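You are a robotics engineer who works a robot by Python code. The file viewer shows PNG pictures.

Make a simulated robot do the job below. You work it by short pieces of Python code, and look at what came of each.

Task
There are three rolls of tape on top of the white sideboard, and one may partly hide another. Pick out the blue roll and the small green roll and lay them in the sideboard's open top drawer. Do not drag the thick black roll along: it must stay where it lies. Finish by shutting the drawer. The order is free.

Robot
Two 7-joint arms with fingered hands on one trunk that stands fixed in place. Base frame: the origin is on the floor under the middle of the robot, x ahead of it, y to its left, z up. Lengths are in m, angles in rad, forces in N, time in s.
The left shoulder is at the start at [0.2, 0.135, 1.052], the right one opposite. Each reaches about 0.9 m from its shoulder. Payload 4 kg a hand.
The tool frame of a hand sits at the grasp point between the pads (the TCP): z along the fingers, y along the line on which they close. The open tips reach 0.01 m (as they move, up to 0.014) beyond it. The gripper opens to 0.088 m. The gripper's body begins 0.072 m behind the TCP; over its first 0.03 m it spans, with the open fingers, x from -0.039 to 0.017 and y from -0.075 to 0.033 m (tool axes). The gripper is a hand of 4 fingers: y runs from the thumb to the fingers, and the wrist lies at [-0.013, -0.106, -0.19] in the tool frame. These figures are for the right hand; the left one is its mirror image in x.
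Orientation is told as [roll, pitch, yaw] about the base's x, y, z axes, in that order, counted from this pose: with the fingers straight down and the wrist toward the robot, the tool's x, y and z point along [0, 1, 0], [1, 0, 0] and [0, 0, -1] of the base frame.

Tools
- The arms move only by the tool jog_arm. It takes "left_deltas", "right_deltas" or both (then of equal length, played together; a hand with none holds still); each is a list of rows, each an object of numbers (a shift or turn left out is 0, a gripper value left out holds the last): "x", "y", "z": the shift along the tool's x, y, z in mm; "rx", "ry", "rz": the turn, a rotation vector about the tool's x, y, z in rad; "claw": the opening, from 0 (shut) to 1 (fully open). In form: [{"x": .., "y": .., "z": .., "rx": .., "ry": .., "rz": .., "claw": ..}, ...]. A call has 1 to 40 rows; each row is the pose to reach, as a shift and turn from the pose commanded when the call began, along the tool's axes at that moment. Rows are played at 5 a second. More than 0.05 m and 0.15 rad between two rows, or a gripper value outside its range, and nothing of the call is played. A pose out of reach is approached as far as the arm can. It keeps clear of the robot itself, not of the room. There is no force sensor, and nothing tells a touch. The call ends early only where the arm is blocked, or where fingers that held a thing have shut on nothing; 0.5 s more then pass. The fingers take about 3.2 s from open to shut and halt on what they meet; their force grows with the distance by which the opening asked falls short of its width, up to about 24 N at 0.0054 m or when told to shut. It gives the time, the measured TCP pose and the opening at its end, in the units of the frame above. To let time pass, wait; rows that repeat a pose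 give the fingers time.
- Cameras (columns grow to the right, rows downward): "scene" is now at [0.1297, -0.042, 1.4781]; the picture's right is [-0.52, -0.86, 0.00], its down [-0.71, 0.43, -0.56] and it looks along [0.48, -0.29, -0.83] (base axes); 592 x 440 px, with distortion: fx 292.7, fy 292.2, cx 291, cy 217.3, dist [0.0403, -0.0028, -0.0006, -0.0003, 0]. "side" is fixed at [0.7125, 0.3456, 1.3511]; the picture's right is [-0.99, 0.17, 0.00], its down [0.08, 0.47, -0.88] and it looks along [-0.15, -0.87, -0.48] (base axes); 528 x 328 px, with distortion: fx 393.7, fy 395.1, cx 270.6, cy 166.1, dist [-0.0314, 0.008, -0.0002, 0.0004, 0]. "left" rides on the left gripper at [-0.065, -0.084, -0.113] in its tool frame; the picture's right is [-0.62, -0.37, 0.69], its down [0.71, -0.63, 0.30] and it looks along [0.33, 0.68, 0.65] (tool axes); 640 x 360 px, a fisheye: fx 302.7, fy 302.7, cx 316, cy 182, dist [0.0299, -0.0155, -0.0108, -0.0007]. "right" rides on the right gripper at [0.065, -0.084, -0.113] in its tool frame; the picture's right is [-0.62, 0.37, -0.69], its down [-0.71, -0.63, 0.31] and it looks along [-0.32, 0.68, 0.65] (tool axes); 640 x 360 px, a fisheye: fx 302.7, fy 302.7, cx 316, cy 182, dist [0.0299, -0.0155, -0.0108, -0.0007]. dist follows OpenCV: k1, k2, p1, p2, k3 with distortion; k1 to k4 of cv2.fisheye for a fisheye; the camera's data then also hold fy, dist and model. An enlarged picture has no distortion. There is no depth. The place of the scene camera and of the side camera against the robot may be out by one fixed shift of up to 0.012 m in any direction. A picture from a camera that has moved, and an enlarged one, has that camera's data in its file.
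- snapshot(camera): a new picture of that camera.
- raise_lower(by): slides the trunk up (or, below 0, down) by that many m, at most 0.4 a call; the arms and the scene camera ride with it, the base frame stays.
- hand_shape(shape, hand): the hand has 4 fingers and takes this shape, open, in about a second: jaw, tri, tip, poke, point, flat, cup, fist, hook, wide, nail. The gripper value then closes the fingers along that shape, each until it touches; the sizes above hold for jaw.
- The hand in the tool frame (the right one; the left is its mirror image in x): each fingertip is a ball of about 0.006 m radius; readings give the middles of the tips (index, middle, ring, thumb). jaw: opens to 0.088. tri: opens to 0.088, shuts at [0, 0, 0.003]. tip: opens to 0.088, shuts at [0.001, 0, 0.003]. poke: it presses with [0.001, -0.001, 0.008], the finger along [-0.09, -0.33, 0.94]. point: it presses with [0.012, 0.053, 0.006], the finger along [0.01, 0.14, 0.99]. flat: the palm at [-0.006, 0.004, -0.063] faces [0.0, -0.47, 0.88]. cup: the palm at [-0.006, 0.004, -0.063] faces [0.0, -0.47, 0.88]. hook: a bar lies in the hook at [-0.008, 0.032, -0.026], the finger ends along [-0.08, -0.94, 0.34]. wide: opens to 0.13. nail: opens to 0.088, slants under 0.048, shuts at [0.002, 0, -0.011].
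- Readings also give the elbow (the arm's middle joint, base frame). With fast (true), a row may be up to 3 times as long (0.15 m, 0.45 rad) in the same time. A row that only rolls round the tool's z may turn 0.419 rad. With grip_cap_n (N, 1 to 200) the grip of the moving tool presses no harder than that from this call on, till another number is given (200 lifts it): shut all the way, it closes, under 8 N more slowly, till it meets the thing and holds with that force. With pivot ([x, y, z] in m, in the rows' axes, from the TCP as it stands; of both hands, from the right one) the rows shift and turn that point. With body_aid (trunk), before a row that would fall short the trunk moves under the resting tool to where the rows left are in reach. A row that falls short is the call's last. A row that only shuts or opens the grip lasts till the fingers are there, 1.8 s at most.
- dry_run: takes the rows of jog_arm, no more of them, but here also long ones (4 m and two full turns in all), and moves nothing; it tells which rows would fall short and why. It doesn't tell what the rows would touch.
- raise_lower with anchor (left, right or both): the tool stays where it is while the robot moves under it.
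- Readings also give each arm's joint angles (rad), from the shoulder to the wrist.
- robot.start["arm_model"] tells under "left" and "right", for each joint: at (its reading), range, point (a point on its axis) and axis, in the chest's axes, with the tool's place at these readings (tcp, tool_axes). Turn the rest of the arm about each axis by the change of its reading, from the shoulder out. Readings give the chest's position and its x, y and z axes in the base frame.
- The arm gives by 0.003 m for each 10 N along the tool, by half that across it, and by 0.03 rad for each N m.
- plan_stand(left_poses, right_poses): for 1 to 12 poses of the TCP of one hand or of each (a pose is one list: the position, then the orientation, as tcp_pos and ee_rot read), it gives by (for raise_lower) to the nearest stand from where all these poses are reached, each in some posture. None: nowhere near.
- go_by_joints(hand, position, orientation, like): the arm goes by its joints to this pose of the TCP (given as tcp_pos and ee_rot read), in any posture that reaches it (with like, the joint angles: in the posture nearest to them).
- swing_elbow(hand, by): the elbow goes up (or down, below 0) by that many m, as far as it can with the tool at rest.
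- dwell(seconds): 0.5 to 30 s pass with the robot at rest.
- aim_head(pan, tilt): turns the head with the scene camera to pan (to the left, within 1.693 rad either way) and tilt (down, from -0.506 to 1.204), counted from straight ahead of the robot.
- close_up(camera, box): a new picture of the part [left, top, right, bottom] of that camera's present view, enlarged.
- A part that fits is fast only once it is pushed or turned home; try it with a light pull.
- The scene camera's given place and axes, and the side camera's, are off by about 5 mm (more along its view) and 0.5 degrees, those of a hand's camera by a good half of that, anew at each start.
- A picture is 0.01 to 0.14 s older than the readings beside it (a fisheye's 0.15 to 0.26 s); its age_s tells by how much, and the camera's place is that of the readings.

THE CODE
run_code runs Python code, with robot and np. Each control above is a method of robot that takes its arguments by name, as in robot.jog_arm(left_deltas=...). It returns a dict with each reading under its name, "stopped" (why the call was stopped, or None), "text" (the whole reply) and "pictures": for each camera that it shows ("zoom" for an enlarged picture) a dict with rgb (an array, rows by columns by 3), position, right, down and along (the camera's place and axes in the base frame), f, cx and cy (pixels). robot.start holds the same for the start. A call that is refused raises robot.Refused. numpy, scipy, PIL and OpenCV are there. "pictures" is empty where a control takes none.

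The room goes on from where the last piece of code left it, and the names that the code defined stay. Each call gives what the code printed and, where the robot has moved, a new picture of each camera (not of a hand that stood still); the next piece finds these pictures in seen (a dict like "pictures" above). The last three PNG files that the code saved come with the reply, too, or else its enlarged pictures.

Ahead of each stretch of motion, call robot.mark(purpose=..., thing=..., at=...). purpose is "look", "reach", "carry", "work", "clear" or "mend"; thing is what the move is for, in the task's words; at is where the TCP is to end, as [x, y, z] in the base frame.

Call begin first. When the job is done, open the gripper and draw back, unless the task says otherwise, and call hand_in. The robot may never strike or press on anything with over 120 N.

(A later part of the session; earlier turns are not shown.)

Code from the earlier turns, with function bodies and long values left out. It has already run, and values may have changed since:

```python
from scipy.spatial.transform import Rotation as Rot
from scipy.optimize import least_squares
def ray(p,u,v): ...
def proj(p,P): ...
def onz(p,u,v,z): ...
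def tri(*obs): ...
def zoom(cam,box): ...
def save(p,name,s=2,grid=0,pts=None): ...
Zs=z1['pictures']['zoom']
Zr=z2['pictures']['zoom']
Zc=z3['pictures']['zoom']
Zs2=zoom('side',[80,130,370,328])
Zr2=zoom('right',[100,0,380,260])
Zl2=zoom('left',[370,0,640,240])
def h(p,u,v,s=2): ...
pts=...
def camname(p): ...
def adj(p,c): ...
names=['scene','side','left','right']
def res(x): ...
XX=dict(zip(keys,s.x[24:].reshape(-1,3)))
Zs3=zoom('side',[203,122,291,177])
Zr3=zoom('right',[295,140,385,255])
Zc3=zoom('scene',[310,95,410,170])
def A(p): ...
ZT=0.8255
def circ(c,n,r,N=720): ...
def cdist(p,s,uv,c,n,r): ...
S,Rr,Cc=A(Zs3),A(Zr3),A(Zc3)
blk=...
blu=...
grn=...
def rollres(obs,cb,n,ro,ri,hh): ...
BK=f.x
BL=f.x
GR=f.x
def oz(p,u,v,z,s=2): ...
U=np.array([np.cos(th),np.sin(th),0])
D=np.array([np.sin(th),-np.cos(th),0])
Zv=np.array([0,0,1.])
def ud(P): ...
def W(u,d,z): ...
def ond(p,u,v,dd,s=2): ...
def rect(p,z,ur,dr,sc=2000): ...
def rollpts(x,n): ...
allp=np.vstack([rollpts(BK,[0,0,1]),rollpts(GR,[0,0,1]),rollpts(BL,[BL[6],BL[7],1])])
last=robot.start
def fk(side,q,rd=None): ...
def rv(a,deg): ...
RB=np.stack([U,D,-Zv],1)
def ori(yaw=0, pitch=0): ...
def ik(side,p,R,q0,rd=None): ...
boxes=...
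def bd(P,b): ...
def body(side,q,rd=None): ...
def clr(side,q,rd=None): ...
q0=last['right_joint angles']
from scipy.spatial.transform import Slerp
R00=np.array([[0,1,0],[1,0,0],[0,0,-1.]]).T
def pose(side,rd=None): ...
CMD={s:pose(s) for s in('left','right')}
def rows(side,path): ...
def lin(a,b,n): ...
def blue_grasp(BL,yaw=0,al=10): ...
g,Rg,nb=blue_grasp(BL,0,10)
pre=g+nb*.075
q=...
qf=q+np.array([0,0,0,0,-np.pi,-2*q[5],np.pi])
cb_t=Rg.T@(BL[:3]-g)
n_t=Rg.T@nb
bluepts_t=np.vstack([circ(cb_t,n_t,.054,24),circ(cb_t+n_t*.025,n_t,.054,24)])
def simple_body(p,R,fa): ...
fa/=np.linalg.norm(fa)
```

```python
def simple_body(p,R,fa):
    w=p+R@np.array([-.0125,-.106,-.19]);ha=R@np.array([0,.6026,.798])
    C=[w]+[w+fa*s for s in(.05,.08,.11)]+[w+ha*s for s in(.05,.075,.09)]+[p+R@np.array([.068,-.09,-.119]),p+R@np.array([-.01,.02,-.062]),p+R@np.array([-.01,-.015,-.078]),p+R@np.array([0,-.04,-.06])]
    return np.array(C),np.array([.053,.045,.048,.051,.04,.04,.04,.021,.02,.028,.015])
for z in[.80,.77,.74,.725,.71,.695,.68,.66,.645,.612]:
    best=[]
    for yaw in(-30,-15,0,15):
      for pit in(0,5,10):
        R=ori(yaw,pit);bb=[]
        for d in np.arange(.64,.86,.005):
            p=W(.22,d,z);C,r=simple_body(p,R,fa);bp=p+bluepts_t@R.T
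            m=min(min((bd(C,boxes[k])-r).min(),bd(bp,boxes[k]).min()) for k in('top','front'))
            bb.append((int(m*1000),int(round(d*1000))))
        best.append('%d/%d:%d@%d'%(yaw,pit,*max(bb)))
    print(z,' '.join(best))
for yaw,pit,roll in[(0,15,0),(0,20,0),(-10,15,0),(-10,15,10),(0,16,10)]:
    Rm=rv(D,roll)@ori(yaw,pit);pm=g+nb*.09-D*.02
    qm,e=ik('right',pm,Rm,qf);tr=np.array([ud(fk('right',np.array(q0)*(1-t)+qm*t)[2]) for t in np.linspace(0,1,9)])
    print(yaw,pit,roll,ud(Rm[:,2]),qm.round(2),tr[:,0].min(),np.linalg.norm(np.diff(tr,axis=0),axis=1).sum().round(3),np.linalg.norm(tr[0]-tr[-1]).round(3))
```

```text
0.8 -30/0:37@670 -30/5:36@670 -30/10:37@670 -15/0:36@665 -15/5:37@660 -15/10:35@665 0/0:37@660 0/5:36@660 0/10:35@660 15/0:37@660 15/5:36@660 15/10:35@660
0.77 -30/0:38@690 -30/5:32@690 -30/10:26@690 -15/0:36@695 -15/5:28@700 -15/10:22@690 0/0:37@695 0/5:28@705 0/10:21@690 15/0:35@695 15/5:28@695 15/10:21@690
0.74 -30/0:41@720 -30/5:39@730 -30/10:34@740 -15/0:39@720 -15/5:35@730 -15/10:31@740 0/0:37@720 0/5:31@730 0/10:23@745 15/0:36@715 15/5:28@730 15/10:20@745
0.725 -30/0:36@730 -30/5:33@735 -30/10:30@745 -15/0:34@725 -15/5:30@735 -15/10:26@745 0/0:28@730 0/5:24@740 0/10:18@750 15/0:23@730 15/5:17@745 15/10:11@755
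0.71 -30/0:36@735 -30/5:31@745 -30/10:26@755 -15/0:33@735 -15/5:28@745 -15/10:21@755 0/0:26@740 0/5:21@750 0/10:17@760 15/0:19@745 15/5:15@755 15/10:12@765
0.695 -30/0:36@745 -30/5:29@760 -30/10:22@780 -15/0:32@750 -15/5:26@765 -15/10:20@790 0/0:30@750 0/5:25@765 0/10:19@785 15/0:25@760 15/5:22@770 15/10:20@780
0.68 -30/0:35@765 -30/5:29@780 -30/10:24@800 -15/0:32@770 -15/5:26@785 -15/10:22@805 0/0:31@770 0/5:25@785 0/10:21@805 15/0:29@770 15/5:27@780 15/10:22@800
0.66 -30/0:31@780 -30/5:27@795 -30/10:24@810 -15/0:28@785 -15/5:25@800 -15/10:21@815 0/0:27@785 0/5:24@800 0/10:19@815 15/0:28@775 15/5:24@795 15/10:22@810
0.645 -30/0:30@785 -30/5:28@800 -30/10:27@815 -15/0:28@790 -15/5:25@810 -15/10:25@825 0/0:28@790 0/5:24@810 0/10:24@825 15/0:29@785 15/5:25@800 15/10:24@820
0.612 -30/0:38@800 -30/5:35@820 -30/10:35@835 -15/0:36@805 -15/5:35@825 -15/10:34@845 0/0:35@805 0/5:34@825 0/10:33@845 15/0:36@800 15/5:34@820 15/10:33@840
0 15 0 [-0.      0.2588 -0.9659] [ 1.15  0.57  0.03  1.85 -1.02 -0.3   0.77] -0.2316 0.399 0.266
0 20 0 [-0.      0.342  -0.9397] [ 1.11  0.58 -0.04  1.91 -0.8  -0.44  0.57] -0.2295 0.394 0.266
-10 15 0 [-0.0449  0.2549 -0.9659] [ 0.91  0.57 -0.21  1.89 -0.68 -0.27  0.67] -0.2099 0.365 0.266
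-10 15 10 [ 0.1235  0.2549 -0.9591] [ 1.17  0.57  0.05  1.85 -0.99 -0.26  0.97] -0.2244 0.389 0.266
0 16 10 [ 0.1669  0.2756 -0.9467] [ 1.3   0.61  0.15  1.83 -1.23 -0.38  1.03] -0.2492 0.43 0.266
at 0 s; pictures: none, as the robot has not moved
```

```python
def eul(R): return [float(v) for v in Rot.from_matrix(R@R00.T).as_euler('xyz')]
def rep(r,sides=('right',)):
    global last
    last=r
    print('stopped',r['stopped'],'t',r['clock'],'chest',r['chest position'])
    for s in sides:
        p,R=pose(s,r);print(s,ud(p),'err',((p-CMD[s][0])*1000).round(1),np.degrees(Rot.from_matrix(R@CMD[s][1].T).magnitude()).round(2),'open',r[s+'_opening'],r[s+'_joint angles'],'elbow',ud(r[s+'_elbow']))
Rm=ori(-8,16);pm=g+nb*.085-D*.015
qm,e=ik('right',pm,Rm,[1.,.57,-.12,1.89,-.7,-.3,.67]);print(qm.round(2))
robot.mark(purpose='reach',thing='blue roll',at=[float(v) for v in g])
r=robot.go_by_joints(hand='right',position=[float(v) for v in pm],orientation=eul(Rm),like=[float(v) for v in qm])
CMD['right']=(pm,Rm);rep(r);print(r['text'])
```

```text
[ 0.95  0.58 -0.17  1.88 -0.67 -0.31  0.62]
stopped None t 4.3 chest [0.2011, -0.0006, 1.051]
right [-0.0949  0.8305  0.9564] err [1.  1.2 0.5] 0.19 open 0.0878 [0.969, 0.579, -0.145, 1.881, -0.653, -0.302, 0.597] elbow [1.2000e-03 4.5910e-01 1.3347e+00]
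clock: 4.3
left_tcp_pos: [0.5908, -0.091, 1.0307]
left_ee_rot: [0.003, 0.002, -0.001]
left_opening: 0.0872
left_shape: jaw
left_fingertips: [[-0.0056, 0.0494, 0.0023], [0.0094, 0.0505, 0.0032], [0.0228, 0.0501, -0.0003], [-0.0003, -0.0505, 0.0009]]
left_joint angles: [-0.569, 0.15, 0.082, 2.138, -0.92, 0.49, 1.4]
left_elbow: [0.2752, 0.0876, 1.4058]
right_tcp_pos: [0.5213, -0.6534, 0.9564]
right_ee_rot: [0.003, -0.278, -0.925]
right_opening: 0.0878
right_shape: jaw
right_fingertips: [[0.0045, 0.049, 0.002], [-0.0089, 0.0496, 0.0031], [-0.0227, 0.0498, -0.0005], [0.0005, -0.0495, 0.0008]]
right_joint angles: [0.969, 0.579, -0.145, 1.881, -0.653, -0.302, 0.597]
right_elbow: [0.326, -0.3232, 1.3347]
trunk travel left (down, up): [-0.507, 0.263]
chest position: [0.2011, -0.0006, 1.051]
chest axes: [[1.0, 0.0, -0.0012], [0.0, 1.0, 0.0005], [0.0012, -0.0005, 1.0]]
head pan, tilt: [-0.545, 0.977]
at 4 s; pictures: scene, right, side
```

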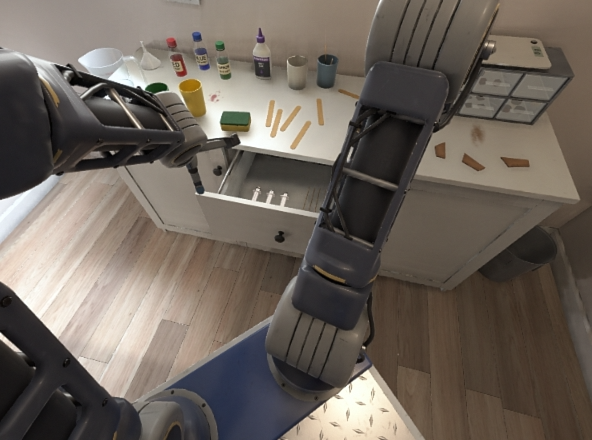

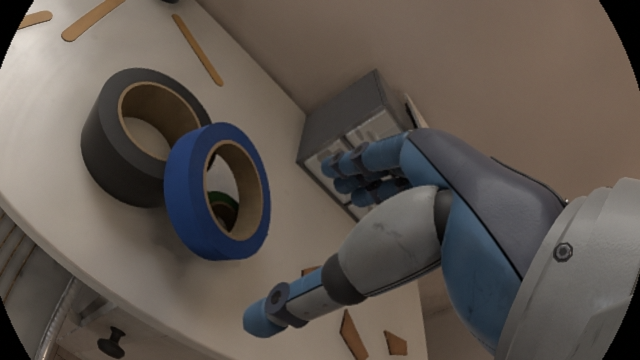

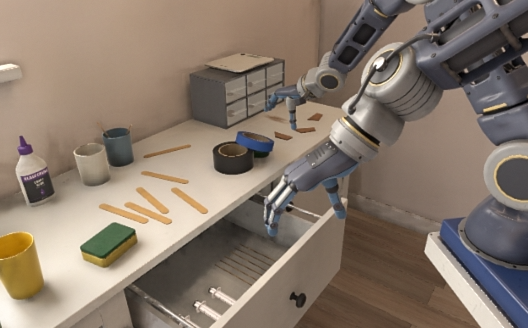

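```python
Za=zoom('right',[75,60,285,270]);Zb=zoom('side',[200,60,360,180])
p,R=pose('right');tips=[p+R@np.array(f) for f in last['right_fingertips']]
save(Za,'a.png',2,pts=proj(Za,allp));save(Zb,'b.png',2.5,pts=proj(A(Zb),np.vstack([allp,tips])))
print({k:v for k,v in Za.items() if k!='rgb'})
print(R.T@(Za['position']-p),R.T@Za['right'],R.T@Za['along'])
```

```text
{'position': array([ 0.5037, -0.5255,  1.0412]), 'right': array([-0.398 , -0.5056,  0.7655]), 'down': array([-0.8841, -0.0115, -0.4672]), 'along': array([ 0.245 , -0.8627, -0.4424]), 'f': 648.2, 'cx': 706.4, 'cy': 374.7, 'age_s': 0.199}
[ 0.06325608 -0.08513561 -0.11229339] [-0.62006274  0.36802467 -0.69289657] [-0.32550402  0.68289715  0.65398216]
at 4 s; pictures: a.png, b.png
```

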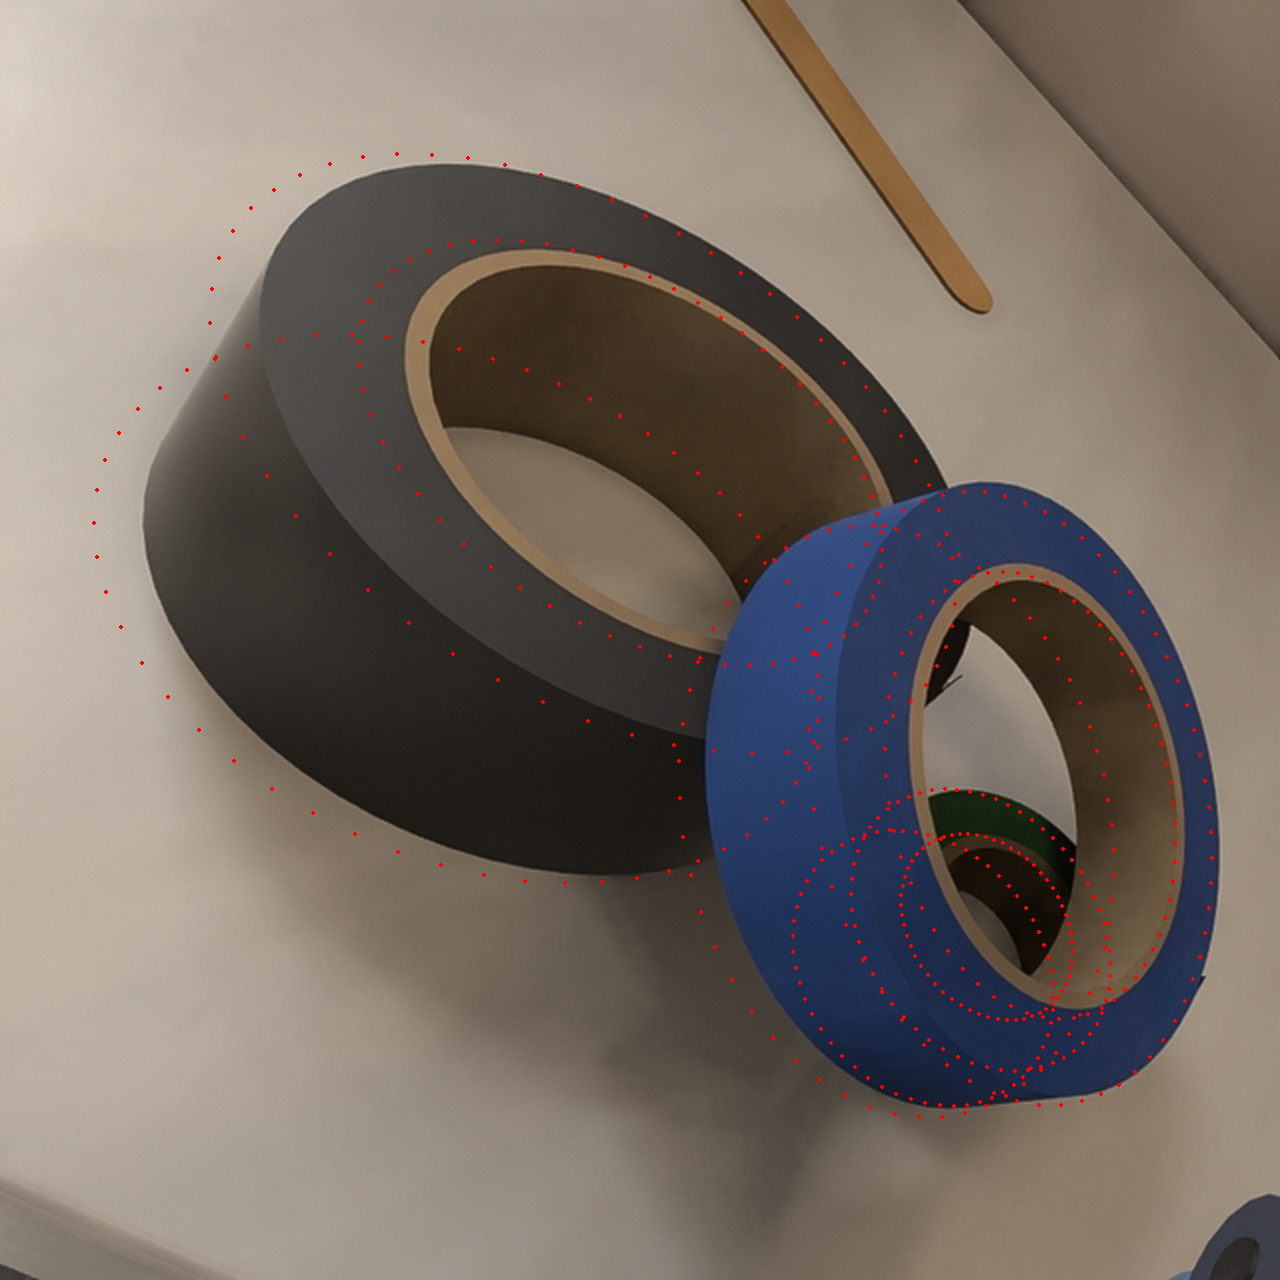

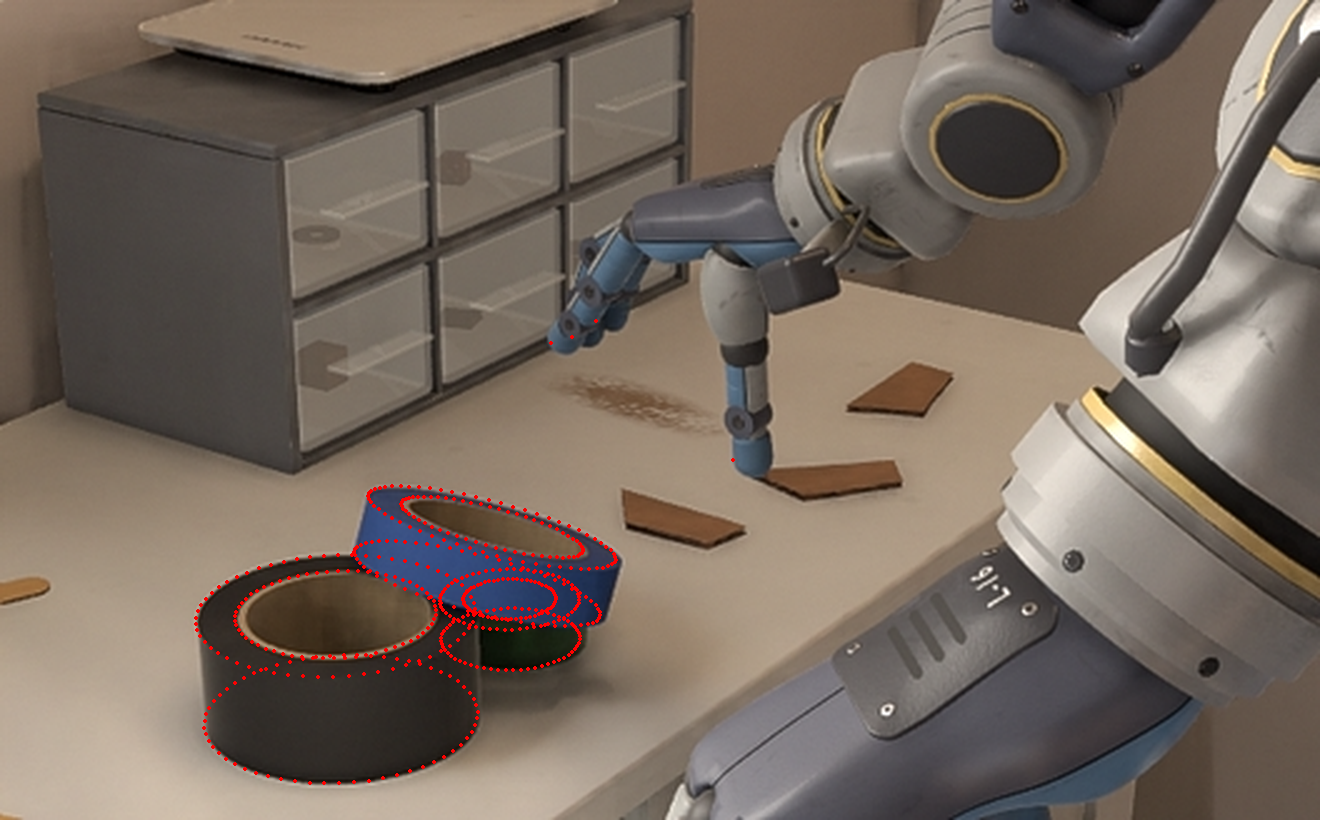

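```python
Zr4=Za;Zs4=Zb;Zs5=zoom('side',[240,0,528,245])
pl,Rl=pose('left');ltips=[pl+Rl@np.array(f) for f in last['left_fingertips']]
known=[(Zs4,2.5,tips[3],(753,458)),(Zs4,2.5,tips[0],(565,338)),(Zs5,3,ltips[3],(757,857)),(Zs5,3,ltips[0],(486,926))]
for p in(Zs,Zs2,Zs3,Zs4,Zs5):p['cam']='side'
for p in(Zr,Zr2,Zr3,Zr4):p['cam']='right'
for p in(Zc,Zc3):p['cam']='scene'
Zl2['cam']='left'
def adj2(p,c): # correction in the camera's own axes
    q=dict(p);M=np.stack([p['right'],p['down'],p['along']],1);M2=M@Rot.from_rotvec(c[3:]).as_matrix()
    q['position']=np.array(p['position'])+M@c[:3];q['right'],q['down'],q['along']=M2.T
    return q
mp={id(S):Zs3,id(Rr):Zr3,id(Cc):Zc3}
blk2=[(mp[id(a)],b,c,d) for a,b,c,d in blk]+[(Zr4,2,'to',[(260,310),(300,215),(440,163),(600,193),(750,270),(880,385),(945,480),(290,440),(400,580),(550,685),(700,738)]),(Zr4,2,'ti',[(405,355),(440,280),(530,249),(680,285),(800,365),(890,495),(440,470),(550,585),(715,652)]),(Zr4,2,'bo',[(143,520),(180,640),(300,770),(450,848),(620,875),(710,862)])]
blu2=[(mp[id(a)],b,c,d) for a,b,c,d in blu]+[(Zr4,2,'to',[(836,740),(848,610),(890,525),(985,482),(1100,545),(1180,670),(1219,850),(1200,985),(1140,1067),(1085,1095)]),(Zr4,2,'ti',[(909,740),(930,630),(1015,563),(1100,605),(1160,700),(1184,830),(1160,950),(1080,1008),(990,960),(930,850)]),(Zr4,2,'bo',[(706,770),(722,660),(770,565),(820,530),(720,870),(770,980),(850,1068),(945,1107)])]
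grn2=[(mp[id(a)],b,c,d) for a,b,c,d in grn]+[(Zr4,2,'to',[(930,796),(965,790),(1020,803),(1072,843)]),(Zr4,2,'ti',[(945,847),(985,834),(1030,846),(1072,882)])]
keys=[k for k in pts if not k.startswith(('front','rail'))]
def res2(x):
    C=dict(zip(names,x[:24].reshape(4,6)));zt=x[24];bk=x[25:30];bl=x[30:38];gr=x[38:43];X=x[43:].reshape(-1,3);r=[]
    a=lambda p:adj2(p,C[p['cam']])
    for k,Xi in zip(keys,X):
        for p,u,v in pts[k]: r+=list((proj(a(p),Xi)[0]-[u,v])/(1.5 if p is Zl2 else .8))
        if k[0] in 'ABC': r.append((Xi[2]-zt-.0012)/.0005)
    for p,s_,P,uv in known: r+=list((proj(a(p),P)[0]-((np.array(uv)+.5)/s_-.5))/1.0)
    f_=lambda o:[(a(p),b,c,d) for p,b,c,d in o]
    r+=list(rollres(f_(blk2),[bk[0],bk[1],zt],[0,0,1],*bk[2:])/2)+list(rollres(f_(grn2),[gr[0],gr[1],zt],[0,0,1],*gr[2:])/2)+list(rollres(f_(blu2),bl[:3],[bl[6],bl[7],1],*bl[3:6])/2)
    sig=np.array([[.009]*3+[.009]*3,[.009]*3+[.009]*3,[.003]*3+[.006]*3,[.003]*3+[.006]*3])
    return np.r_[r,(x[:24].reshape(4,6)/sig).ravel()]
x0=np.r_[np.zeros(24),ZT,BK[[0,1,3,4,5]],BL,GR[[0,1,3,4,5]],np.array([XX[k] for k in keys]).ravel()]
import time;t0=time.time()
s=least_squares(res2,x0,loss='soft_l1',x_scale=.003,max_nfev=14);x=s.x;print(time.time()-t0,np.std(s.fun),np.abs(s.fun).max())
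CC2=dict(zip(names,x[:24].reshape(4,6)))
for n in names: print(n,CC2[n].round(4))
print('zt',x[24],'bk',x[25:30].round(4),'bl',x[30:38].round(4),'gr',x[38:43].round(4))
for k,Xi in zip(keys,x[43:].reshape(-1,3)): print(k,ud(Xi))
```

```text
7.913084268569946 0.9780215086647952 14.764919213881342
scene [ 0.005  -0.0038  0.0005  0.0036  0.0037  0.0054]
side [-0.0035 -0.0054 -0.0013 -0.0011 -0.0034 -0.0041]
left [-0.0013 -0.0004  0.001  -0.0013  0.001   0.002 ]
right [-0.0028  0.0003 -0.0016 -0.0034 -0.0006  0.0021]
zt 0.8204918061275078 bk [ 0.6536 -0.652   0.0576  0.041   0.0477] bl [ 0.5897 -0.6928  0.858   0.0559  0.041   0.0248 -0.3102 -0.1874] gr [ 0.571  -0.7122  0.0308  0.0206  0.0193]
A1 [0.189  0.9681 0.8215]
A2 [0.2195 0.8221 0.8219]
B1 [0.1823 1.104  0.8216]
B2 [0.1466 0.9567 0.8218]
C1 [0.3473 1.0561 0.8215]
C2 [0.3222 0.9057 0.822 ]
knob [0.1994 0.5678 0.6793]
knobbase [0.1999 0.5916 0.6786]
sk1 [0.1589 0.8712 0.5924]
sk6 [0.0506 0.8707 0.5916]
sy3 [0.2392 0.8136 0.6011]
sy2 [0.2951 0.813  0.6006]
sy1 [0.3489 0.8134 0.6015]
at 4 s; pictures: 026_zoom.png
```

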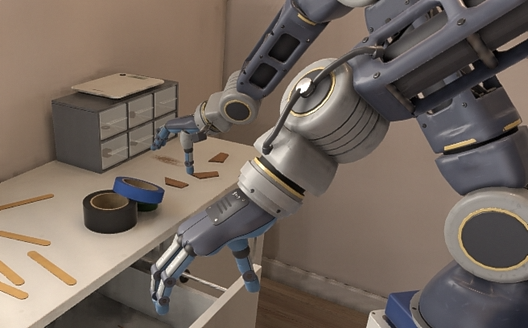

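```python
def A(p,cam=None): return adj2(p,CC2[cam or p['cam']])
def zoom(cam,box):
    p=robot.close_up(camera=cam,box=box)['pictures']['zoom'];p['cam']=cam;return p
ZT=x[24];BK=np.r_[x[25:27],ZT,x[27:30]];BL=x[30:38].copy();GR=np.r_[x[38:40],ZT,x[40:43]]
allp=np.vstack([rollpts(BK,[0,0,1]),rollpts(GR,[0,0,1]),rollpts(BL,[BL[6],BL[7],1])])
save(Zr4,'a.png',1.5,pts=proj(A(Zr4),allp))
Zt=zoom('right',[220,130,420,350]);save(Zt,'b.png',1.5,pts=proj(A(Zt),tips))
R2,L2,S2,C1=A(Zr2),A(Zl2),A(Zs2),A(Zc)
print('edge',ud([oz(p,u,v,ZT,s) for p,u,v,s in[(R2,762,0,2),(R2,828,400,2),(R2,885,780,2),(R2,955,1230,2),(L2,1280,462,2),(L2,25,993,2),(S2,0,626,2),(S2,500,270,2)]]))
print('under',ond(R2,821,535,.802),ond(R2,888,975,.802),ond(L2,1280,508,.802))
for nm,(p,u,v) in dict(Rin=(R2,476,1043),Rin2=(R2,432,10),Lin=(L2,320,1082),Lin2=(L2,1280,989),S=(S2,918,224),S2=(S2,470,655)).items(): print(nm,ud(oz(p,u,v,0.795)))
for u,v in[(496,756),(505,931),(483,489),(490,637),(452,402),(820,535)]: print(ud(oz(R2,u,v,0.591)))
print('door knob L',ud(tri(h(R2,662,300),h(L2,365,966),h(C1,105,213,1))[0]),ud(tri(h(R2,756,1134),h(S2,742,253))[0]))
def blue_grasp(BL,yaw=0,al=10):
    n=np.array([BL[6],BL[7],1]);n/=np.linalg.norm(n)
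    y=rv(Zv,yaw)@D;y-=n*(y@n);y/=np.linalg.norm(y);x=np.cross(y,-n)
    R=np.stack([x,y,-n],1)@rv([1,0,0],-al)
    return BL[:3]+n*.016-y*.0465+x*.007,R,n
g,Rg,nb=blue_grasp(BL,-5,9)
LP=(np.array([.53,.09,1.0]),CMD['left'][1])
way=[(g+nb*.04,Rg),(g,Rg),(g+Zv*.06,Rg),(W(.1,.69,.92),ori(-10,10)),(W(.2,.665,.83),ori(-10,5)),(W(.2,.695,.765),ori(-10,2)),(W(.21,.74,.705),ori(-10,2)),(W(.24,.80,.655),ori(0,5)),(W(.28,.825,.638),ori(10,10)),(W(.285,.835,.607),ori(10,9))]
print(robot.dry_run(right_deltas=rows('right',[(p,R,None) for p,R in way]),left_deltas=rows('left',[(*LP,None)]*len(way)))['text'])
q=np.array(last['right_joint angles'])
for a,b in zip([CMD['right']]+way[:-1],way):
    for p,R,c in lin(a,b,10): q,e=ik('right',p,R,q)
    c=clr('right',q);print(ud(b[0]),q.round(2),ud(fk('right',q)[0][3]),c['top'],c['front'],c['sideL'])
```

```text
edge [[ 0.6212  0.8015  0.8205]
 [ 0.3046  0.8032  0.8205]
 [ 0.0652  0.8008  0.8205]
 [-0.1608  0.8     0.8205]
 [ 0.0905  0.7999  0.8205]
 [ 0.9957  0.8071  0.8205]
 [ 0.5787  0.8034  0.8205]
 [ 0.2032  0.808   0.8205]]
under [0.2282 0.802  0.7972] [-0.0328  0.802   0.7975] [0.0827 0.802  0.7973]
Rin [-0.0602  0.6098  0.795 ]
Rin2 [0.4636 0.6111 0.795 ]
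Lin [0.4607 0.6118 0.795 ]
Lin2 [0.1136 0.6101 0.795 ]
S [-0.0609  0.6077  0.795 ]
S2 [0.4405 0.6148 0.795 ]
[0.1616 0.6918 0.591 ]
[0.0494 0.6916 0.591 ]
[0.3552 0.6927 0.591 ]
[0.2442 0.6921 0.591 ]
[0.4167 0.6764 0.591 ]
[0.4211 0.9647 0.591 ]
door knob L [0.4937 0.7891 0.6777] [-0.0921  0.7893  0.6769]
left hand would fall short: row 1, 2, 3, 4, 5 (row 1: joint 4 at its end (1 is at the shoulder); short by 0.007 m and 0.0 rad; the last pose is in reach with the trunk moved by -0.05 m; with body_aid the robot looks for a place from which the rows are in reach)
left fingertips at the last pose, as now bent (base frame): [[0.578, 0.084, 0.997], [0.579, 0.098, 0.996], [0.579, 0.112, 0.999], [0.479, 0.089, 0.999]]
right fingertips at the last pose, as now bent (base frame): [[0.835, -0.411, 0.613], [0.828, -0.423, 0.612], [0.82, -0.435, 0.615], [0.752, -0.359, 0.598]]
[-0.0816  0.8566  0.9107] [ 1.45  0.81  0.43  1.7  -1.24 -0.23  1.08] [-0.1182  0.4697  1.2758] (0.13, 'knuck') (0.23, 'hand') (0.497, 'cam')
[-0.0683  0.8599  0.8731] [ 1.33  0.86  0.29  1.71 -1.02 -0.32  0.91] [-0.0993  0.4954  1.2601] (0.092, 'knuck') (0.197, 'wrist') (0.468, 'cam')
[-0.0683  0.8599  0.9331] [ 1.48  0.78  0.51  1.71 -1.3  -0.16  1.15] [-0.118   0.4609  1.2847] (0.152, 'knuck') (0.246, 'hand') (0.498, 'cam')
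[0.1  0.69 0.92] [ 0.08  0.44 -0.57  2.38  0.23 -0.39  0.19] [0.1488 0.3897 1.3634] (0.175, 'knuck') (0.179, 'hand') (0.317, 'cam')
[0.2   0.665 0.83 ] [-0.13  0.72 -0.49  2.29  0.49 -0.4   0.28] [0.2413 0.4112 1.3017] (0.122, 'knuck') (0.093, 'hand') (0.193, 'cam')
[0.2   0.695 0.765] [ 0.02  0.9  -0.38  2.14  0.42 -0.4   0.34] [0.2448 0.4664 1.2488] (0.067, 'knuck') (0.039, 'hand') (0.148, 'cam')
[0.21  0.74  0.705] [ 0.08  1.1  -0.35  1.91  0.43 -0.37  0.35] [0.2538 0.5017 1.185 ] (0.028, 'knuck') (0.028, 'cam') (0.106, 'cam')
[0.24  0.8   0.655] [ 0.17  1.28 -0.3   1.62  0.3  -0.38  0.3 ] [0.2423 0.5331 1.1217] (0.025, 'hand') (0.022, 'wrist') (0.079, 'cam')
[0.28  0.825 0.638] [ 0.19  1.36 -0.26  1.48  0.19 -0.45  0.27] [0.2395 0.5406 1.0903] (0.028, 'hand') (0.029, 'wrist') (0.059, 'cam')
[0.285 0.835 0.607] [ 0.2   1.46 -0.26  1.34  0.2  -0.4   0.27] [0.2377 0.5442 1.0563] (0.04, 'hand') (0.03, 'fore') (0.054, 'cam')
at 4 s; pictures: scene, side, a.png, b.png
```

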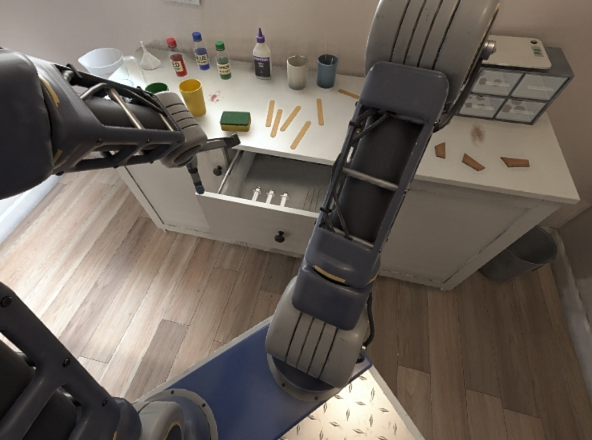

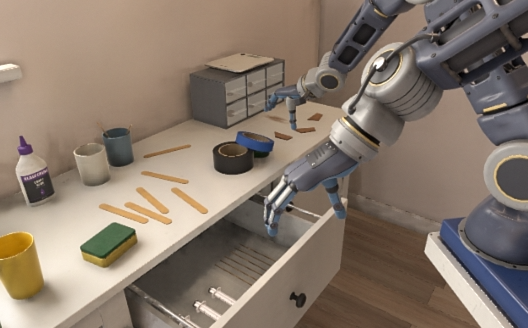

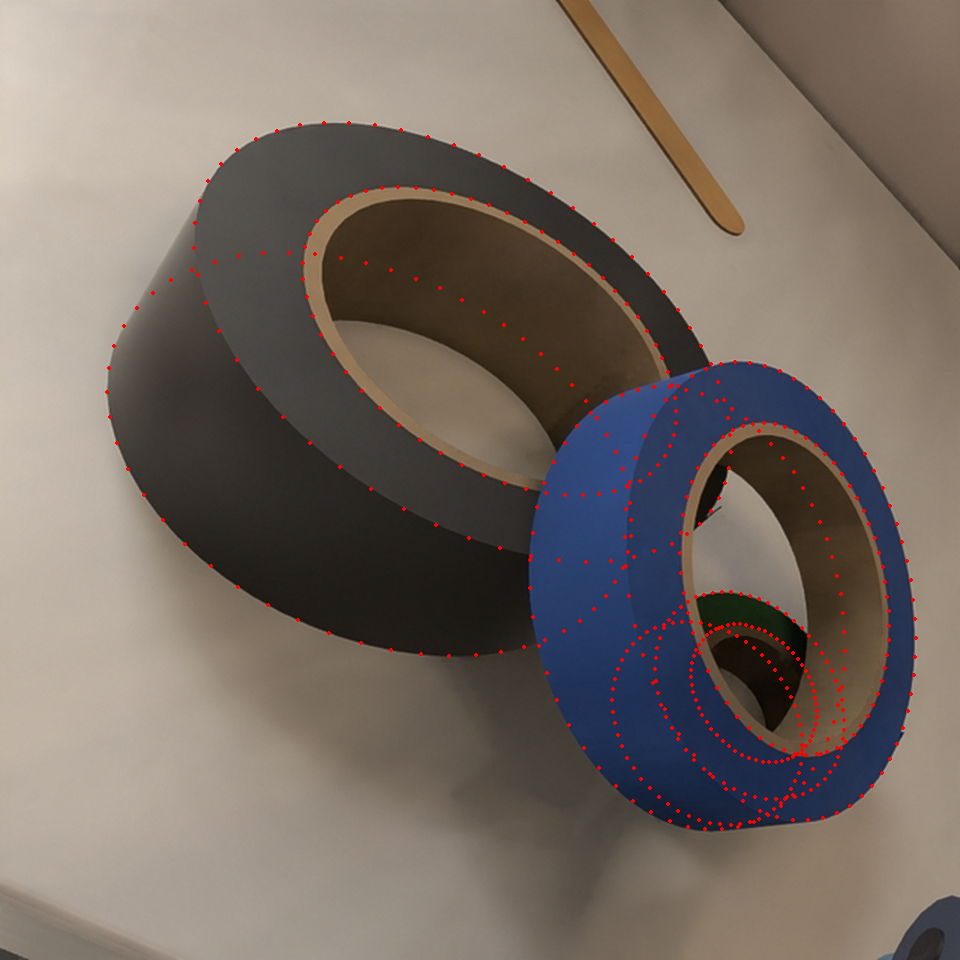

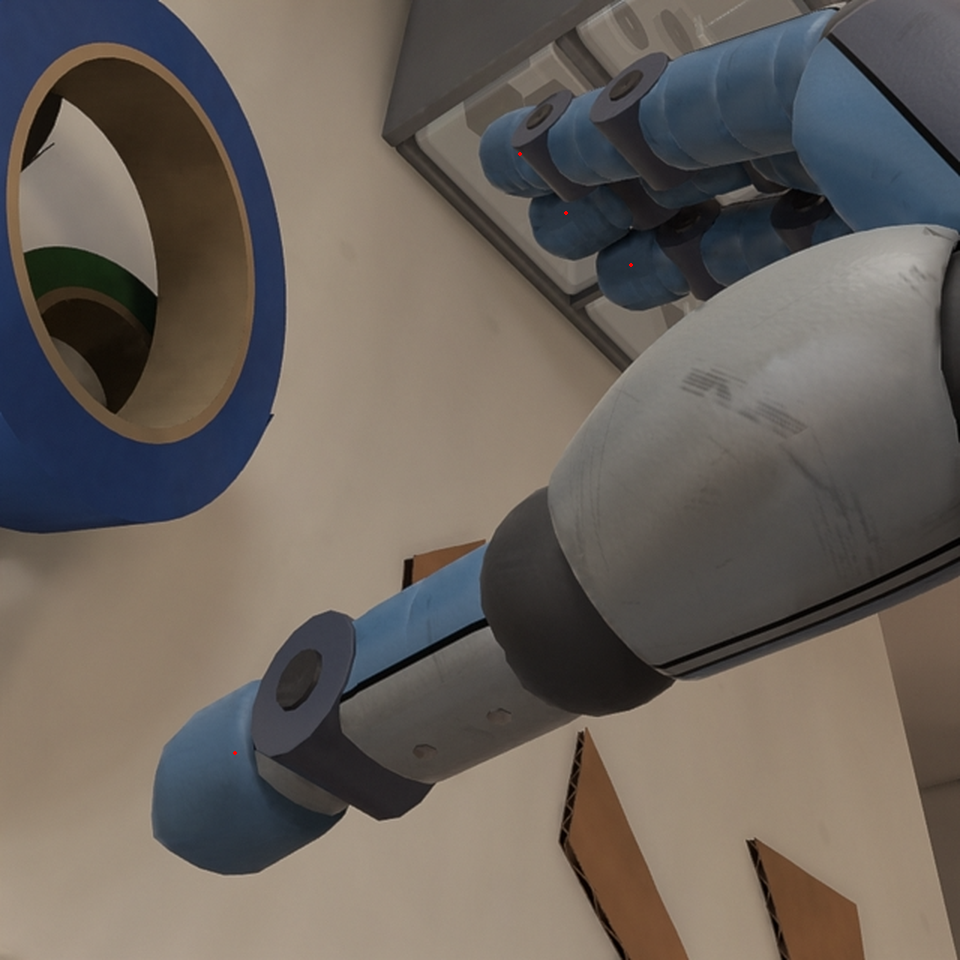

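```python
from scipy.interpolate import PchipInterpolator
def flow(side,way,c0=None):
    # way: (p,R,claw,rows to get there); smooth through the points
    p0,R0=CMD[side];T=[0];V=[np.r_[p0,0,0,0,c0 if c0 is not None else 0]]
    for p,R,c,n in way:
        T.append(T[-1]+n);V.append(np.r_[p,Rot.from_matrix(R@R0.T).as_rotvec(),c if c is not None else V[-1][6]])
    f=PchipInterpolator([-1]+T+[T[-1]+1],np.array([V[0]]+V+[V[-1]]))
    return [(v[:3],Rot.from_rotvec(v[3:6]).as_matrix()@R0,(float(np.clip(v[6],0,1)) if c0 is not None else None)) for v in f(np.arange(1,T[-1]+1))]
def go(right=None,left=None,**kw):
    a={}
    if right:a['right_deltas']=rows('right',right)
    if left:a['left_deltas']=rows('left',left)
    r=robot.jog_arm(**a,**kw)
    if right:CMD['right']=right[-1][:2]
    if left:CMD['left']=left[-1][:2]
    rep(r,[s for s,v in(('right',right),('left',left)) if v]);print(r['text'].split('clock')[0]);return r
LP=(np.array([.545,.08,.975]),CMD['left'][1])
t=robot.dry_run(right_deltas=rows('right',[(p,R,None) for p,R in way]),left_deltas=rows('left',[(*LP,None)]*len(way)))['text'];print(t)
if 'short' not in t:
    pr=flow('right',[(g+nb*.035,Rg,.56,7),(g,Rg,.52,5)],1.0)
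    plf=flow('left',[(*LP,None,12)])
    robot.mark(purpose='reach',thing='blue roll',at=[float(v) for v in g])
    go(pr,plf)
    Za=zoom('right',[150,90,400,340]);Zb=zoom('side',[200,100,310,180])
    save(Za,'a.png',1.5,pts=proj(A(Za),allp));save(Zb,'b.png',2,pts=proj(A(Zb),allp))
```

```text
every row is in reach
left fingertips at the last pose, as now bent (base frame): [[0.593, 0.074, 0.973], [0.594, 0.088, 0.972], [0.594, 0.102, 0.975], [0.494, 0.079, 0.974]]
right fingertips at the last pose, as now bent (base frame): [[0.835, -0.411, 0.613], [0.828, -0.423, 0.612], [0.82, -0.435, 0.615], [0.752, -0.359, 0.598]]
stopped None t 7.1 chest [0.201, -0.0005, 1.051]
right [-0.0689  0.8592  0.8734] err [-0.8  0.1  0.3] 0.34 open 0.0459 [1.33, 0.853, 0.288, 1.71, -1.014, -0.321, 0.901] elbow [-0.1002  0.4932  1.2626]
left [0.439  0.3321 0.9756] err [ 0.1 -3.5  0.6] 0.13 open 0.0872 [-0.349, -0.002, -0.168, 2.56, -2.025, 0.122, 2.175] elbow [0.2594 0.0761 1.4115]
at 7 s; pictures: scene, right, left, side, a.png, b.png
```

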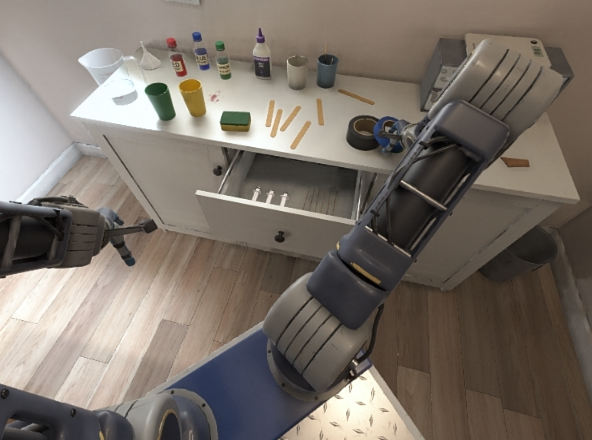

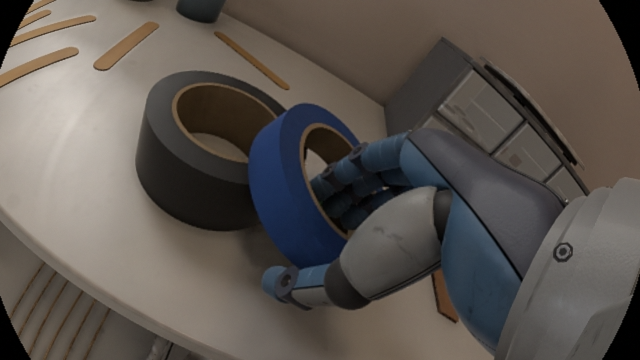

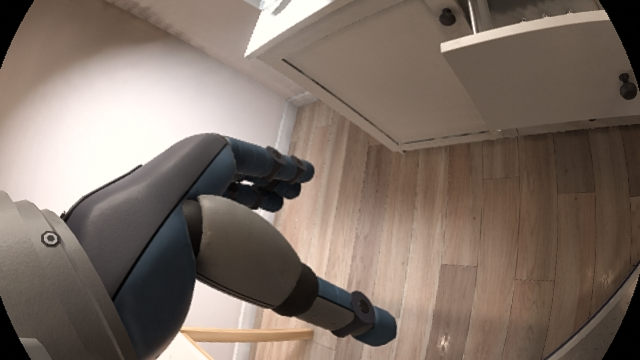

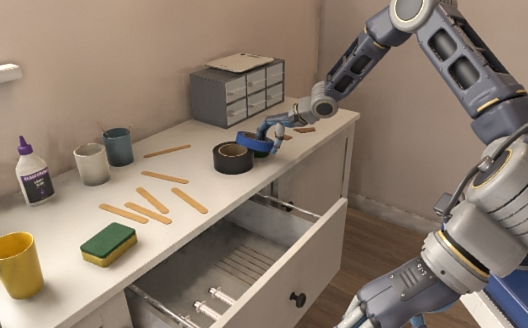

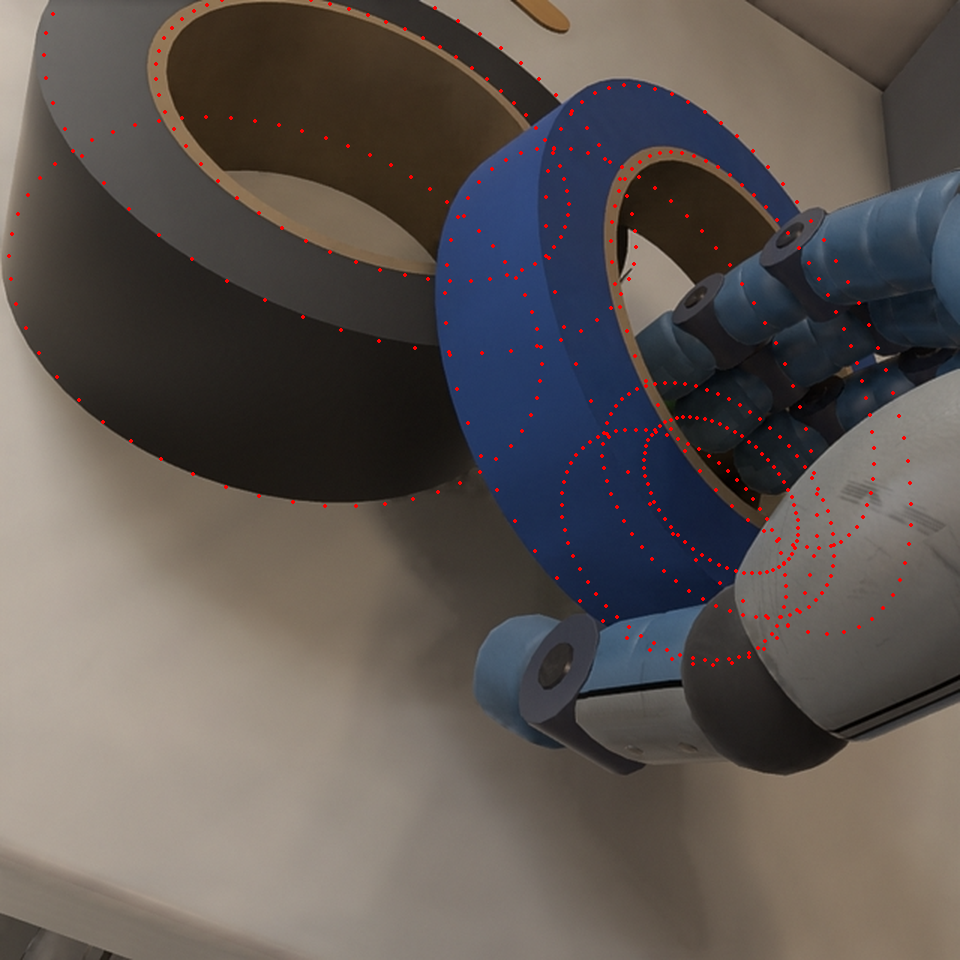

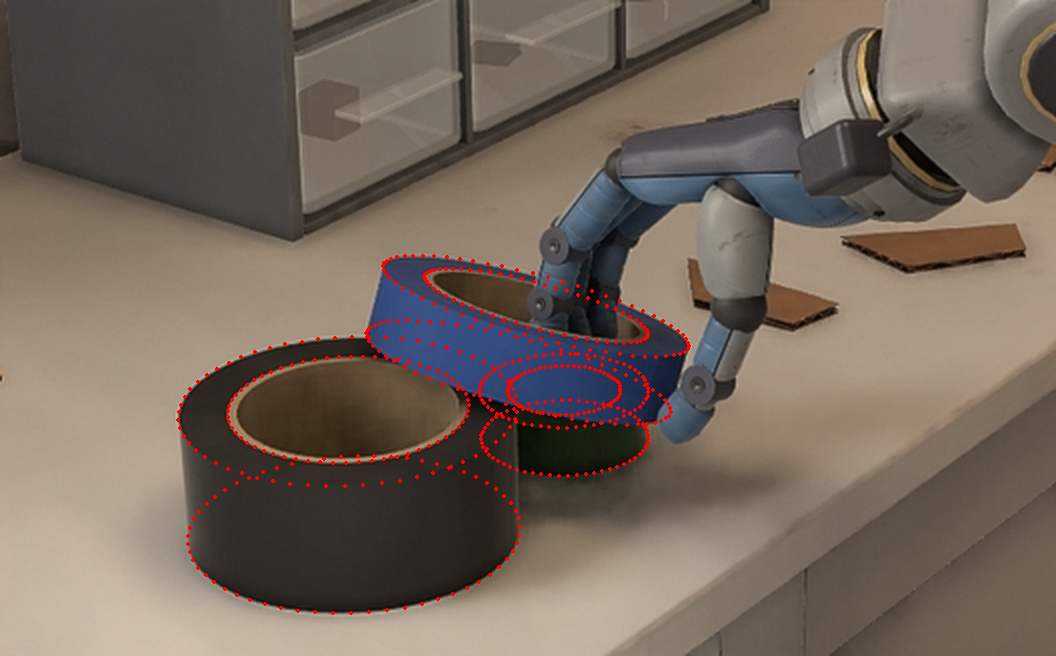

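```python
print(last['right_fingertips'])
r=go([(g,Rg,0.0)],grip_cap_n=18);print(r['right_fingertips'])
Za=zoom('right',[150,90,400,340]);Zb=zoom('side',[200,100,310,180])
save(Za,'a.png',1.5,pts=proj(A(Za),allp));save(Zb,'b.png',2,pts=proj(A(Zb),allp))
```

```text
[[0.0051, 0.0297, 0.0036], [-0.009, 0.029, 0.0032], [-0.0232, 0.0303, 0.0004], [0.0, -0.0301, 0.0023]]
stopped None t 9.6 chest [0.201, -0.0005, 1.051]
right [-0.0689  0.8594  0.8737] err [-0.7 -0.   0.6] 0.34 open 0.0073 [1.332, 0.853, 0.29, 1.71, -1.016, -0.319, 0.902] elbow [-0.1002  0.4932  1.2626]

[[0.0045, 0.0089, 0.0042], [-0.0097, 0.0063, 0.0039], [-0.0228, 0.0111, 0.0006], [0.0006, -0.0149, 0.0014]]
at 10 s; pictures: scene, right, side, a.png, b.png
```

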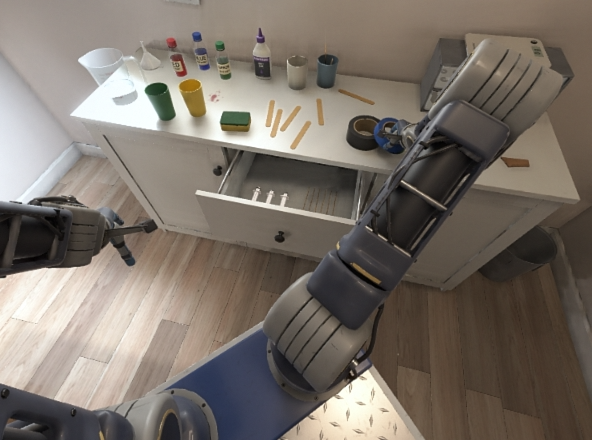

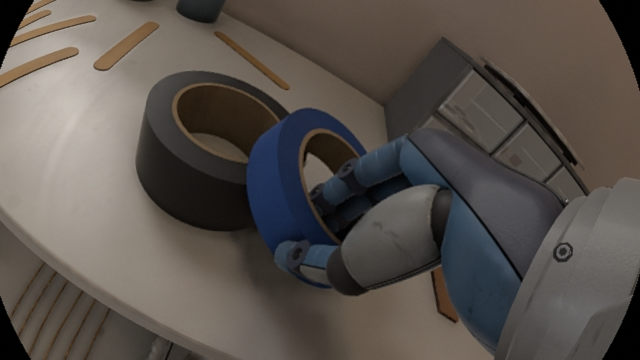

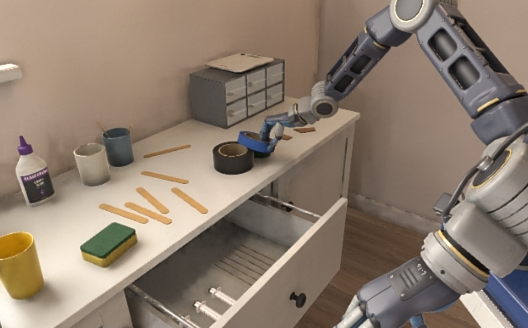

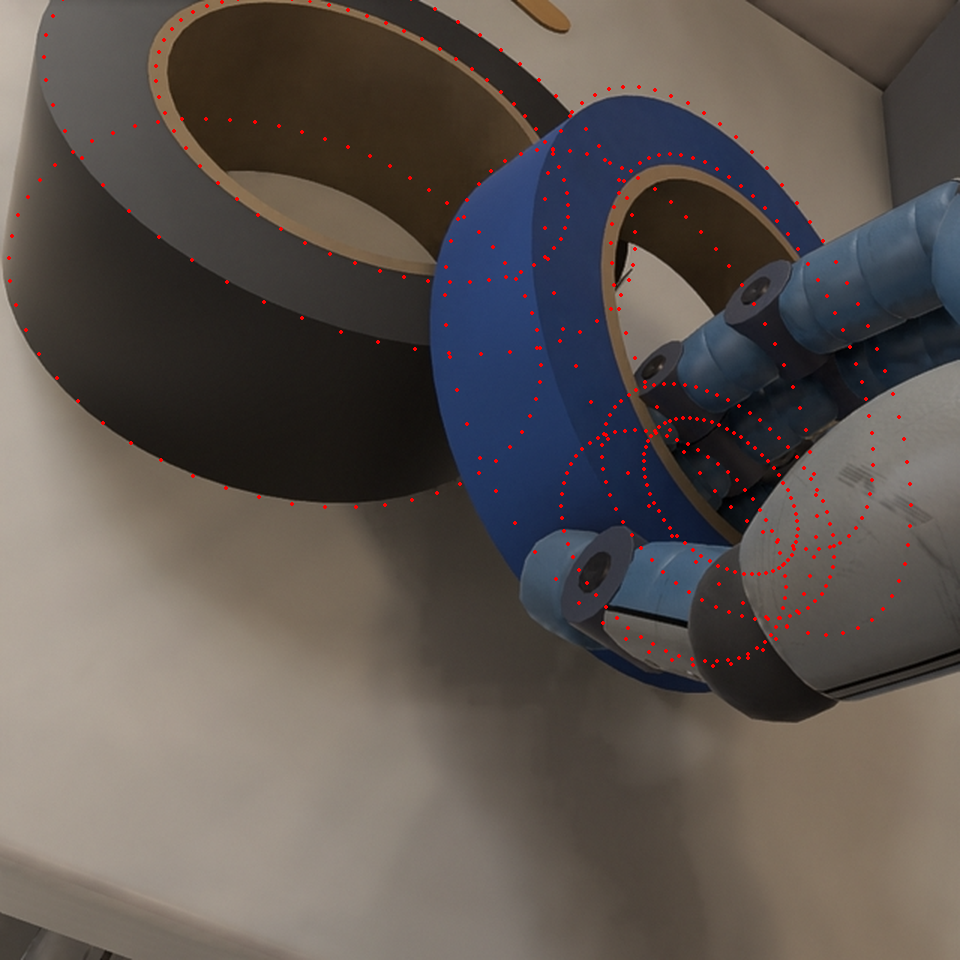

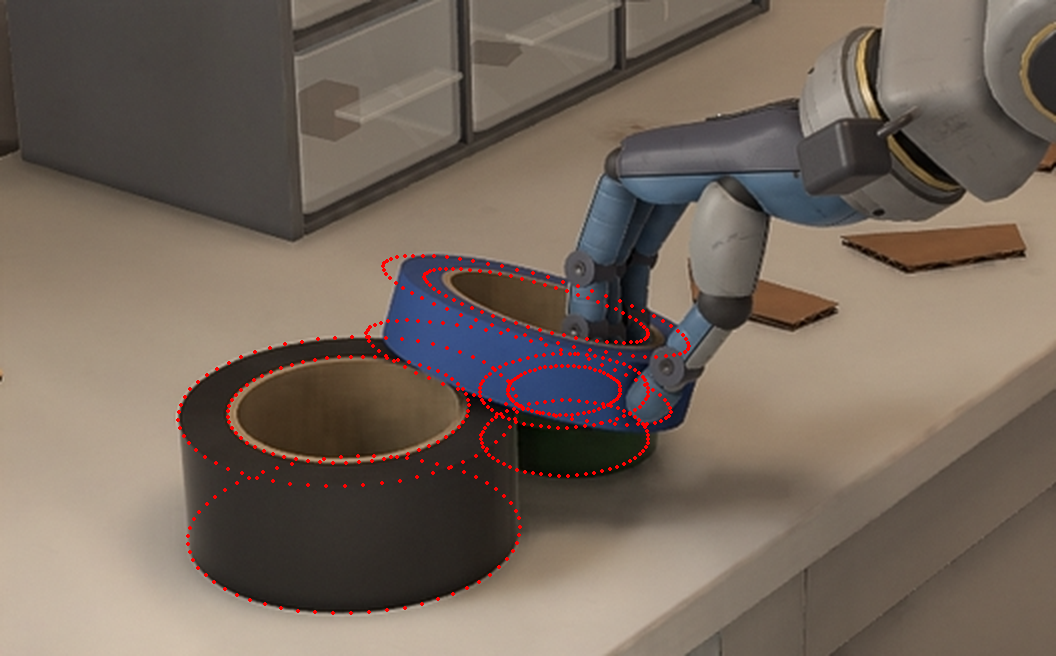

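```python
robot.mark(purpose='carry',thing='blue roll',at=[float(v) for v in W(.29,.84,.606)])
p1=g+Zv*.03+nb*.005
Rh=Slerp([0,1],Rot.from_matrix([Rg,ori(-10,10)]))(.6).as_matrix()
p2=W(-.05,.835,.945)
r=go(flow('right',[(p1,Rg,None,4),(p2,Rh,None,4)]));print(r['right_fingertips'])
Za=zoom('right',[200,90,420,310]);Zb=zoom('side',[200,70,340,180])
save(Za,'a.png',2);save(Zb,'b.png',2.5)
```

```text
stopped None t 11.6 chest [0.201, -0.0005, 1.051]
right [-0.0506  0.8347  0.9447] err [-0.7 -0.2 -0.3] 0.26 open 0.0073 [1.101, 0.6, 0.093, 1.841, -0.848, -0.182, 0.836] elbow [-0.0232  0.4609  1.3257]

[[0.0025, 0.0096, 0.0044], [-0.0097, 0.0063, 0.0039], [-0.0232, 0.0099, -0.0005], [0.0006, -0.0149, 0.0014]]
at 12 s; pictures: scene, right, side, a.png, b.png
```

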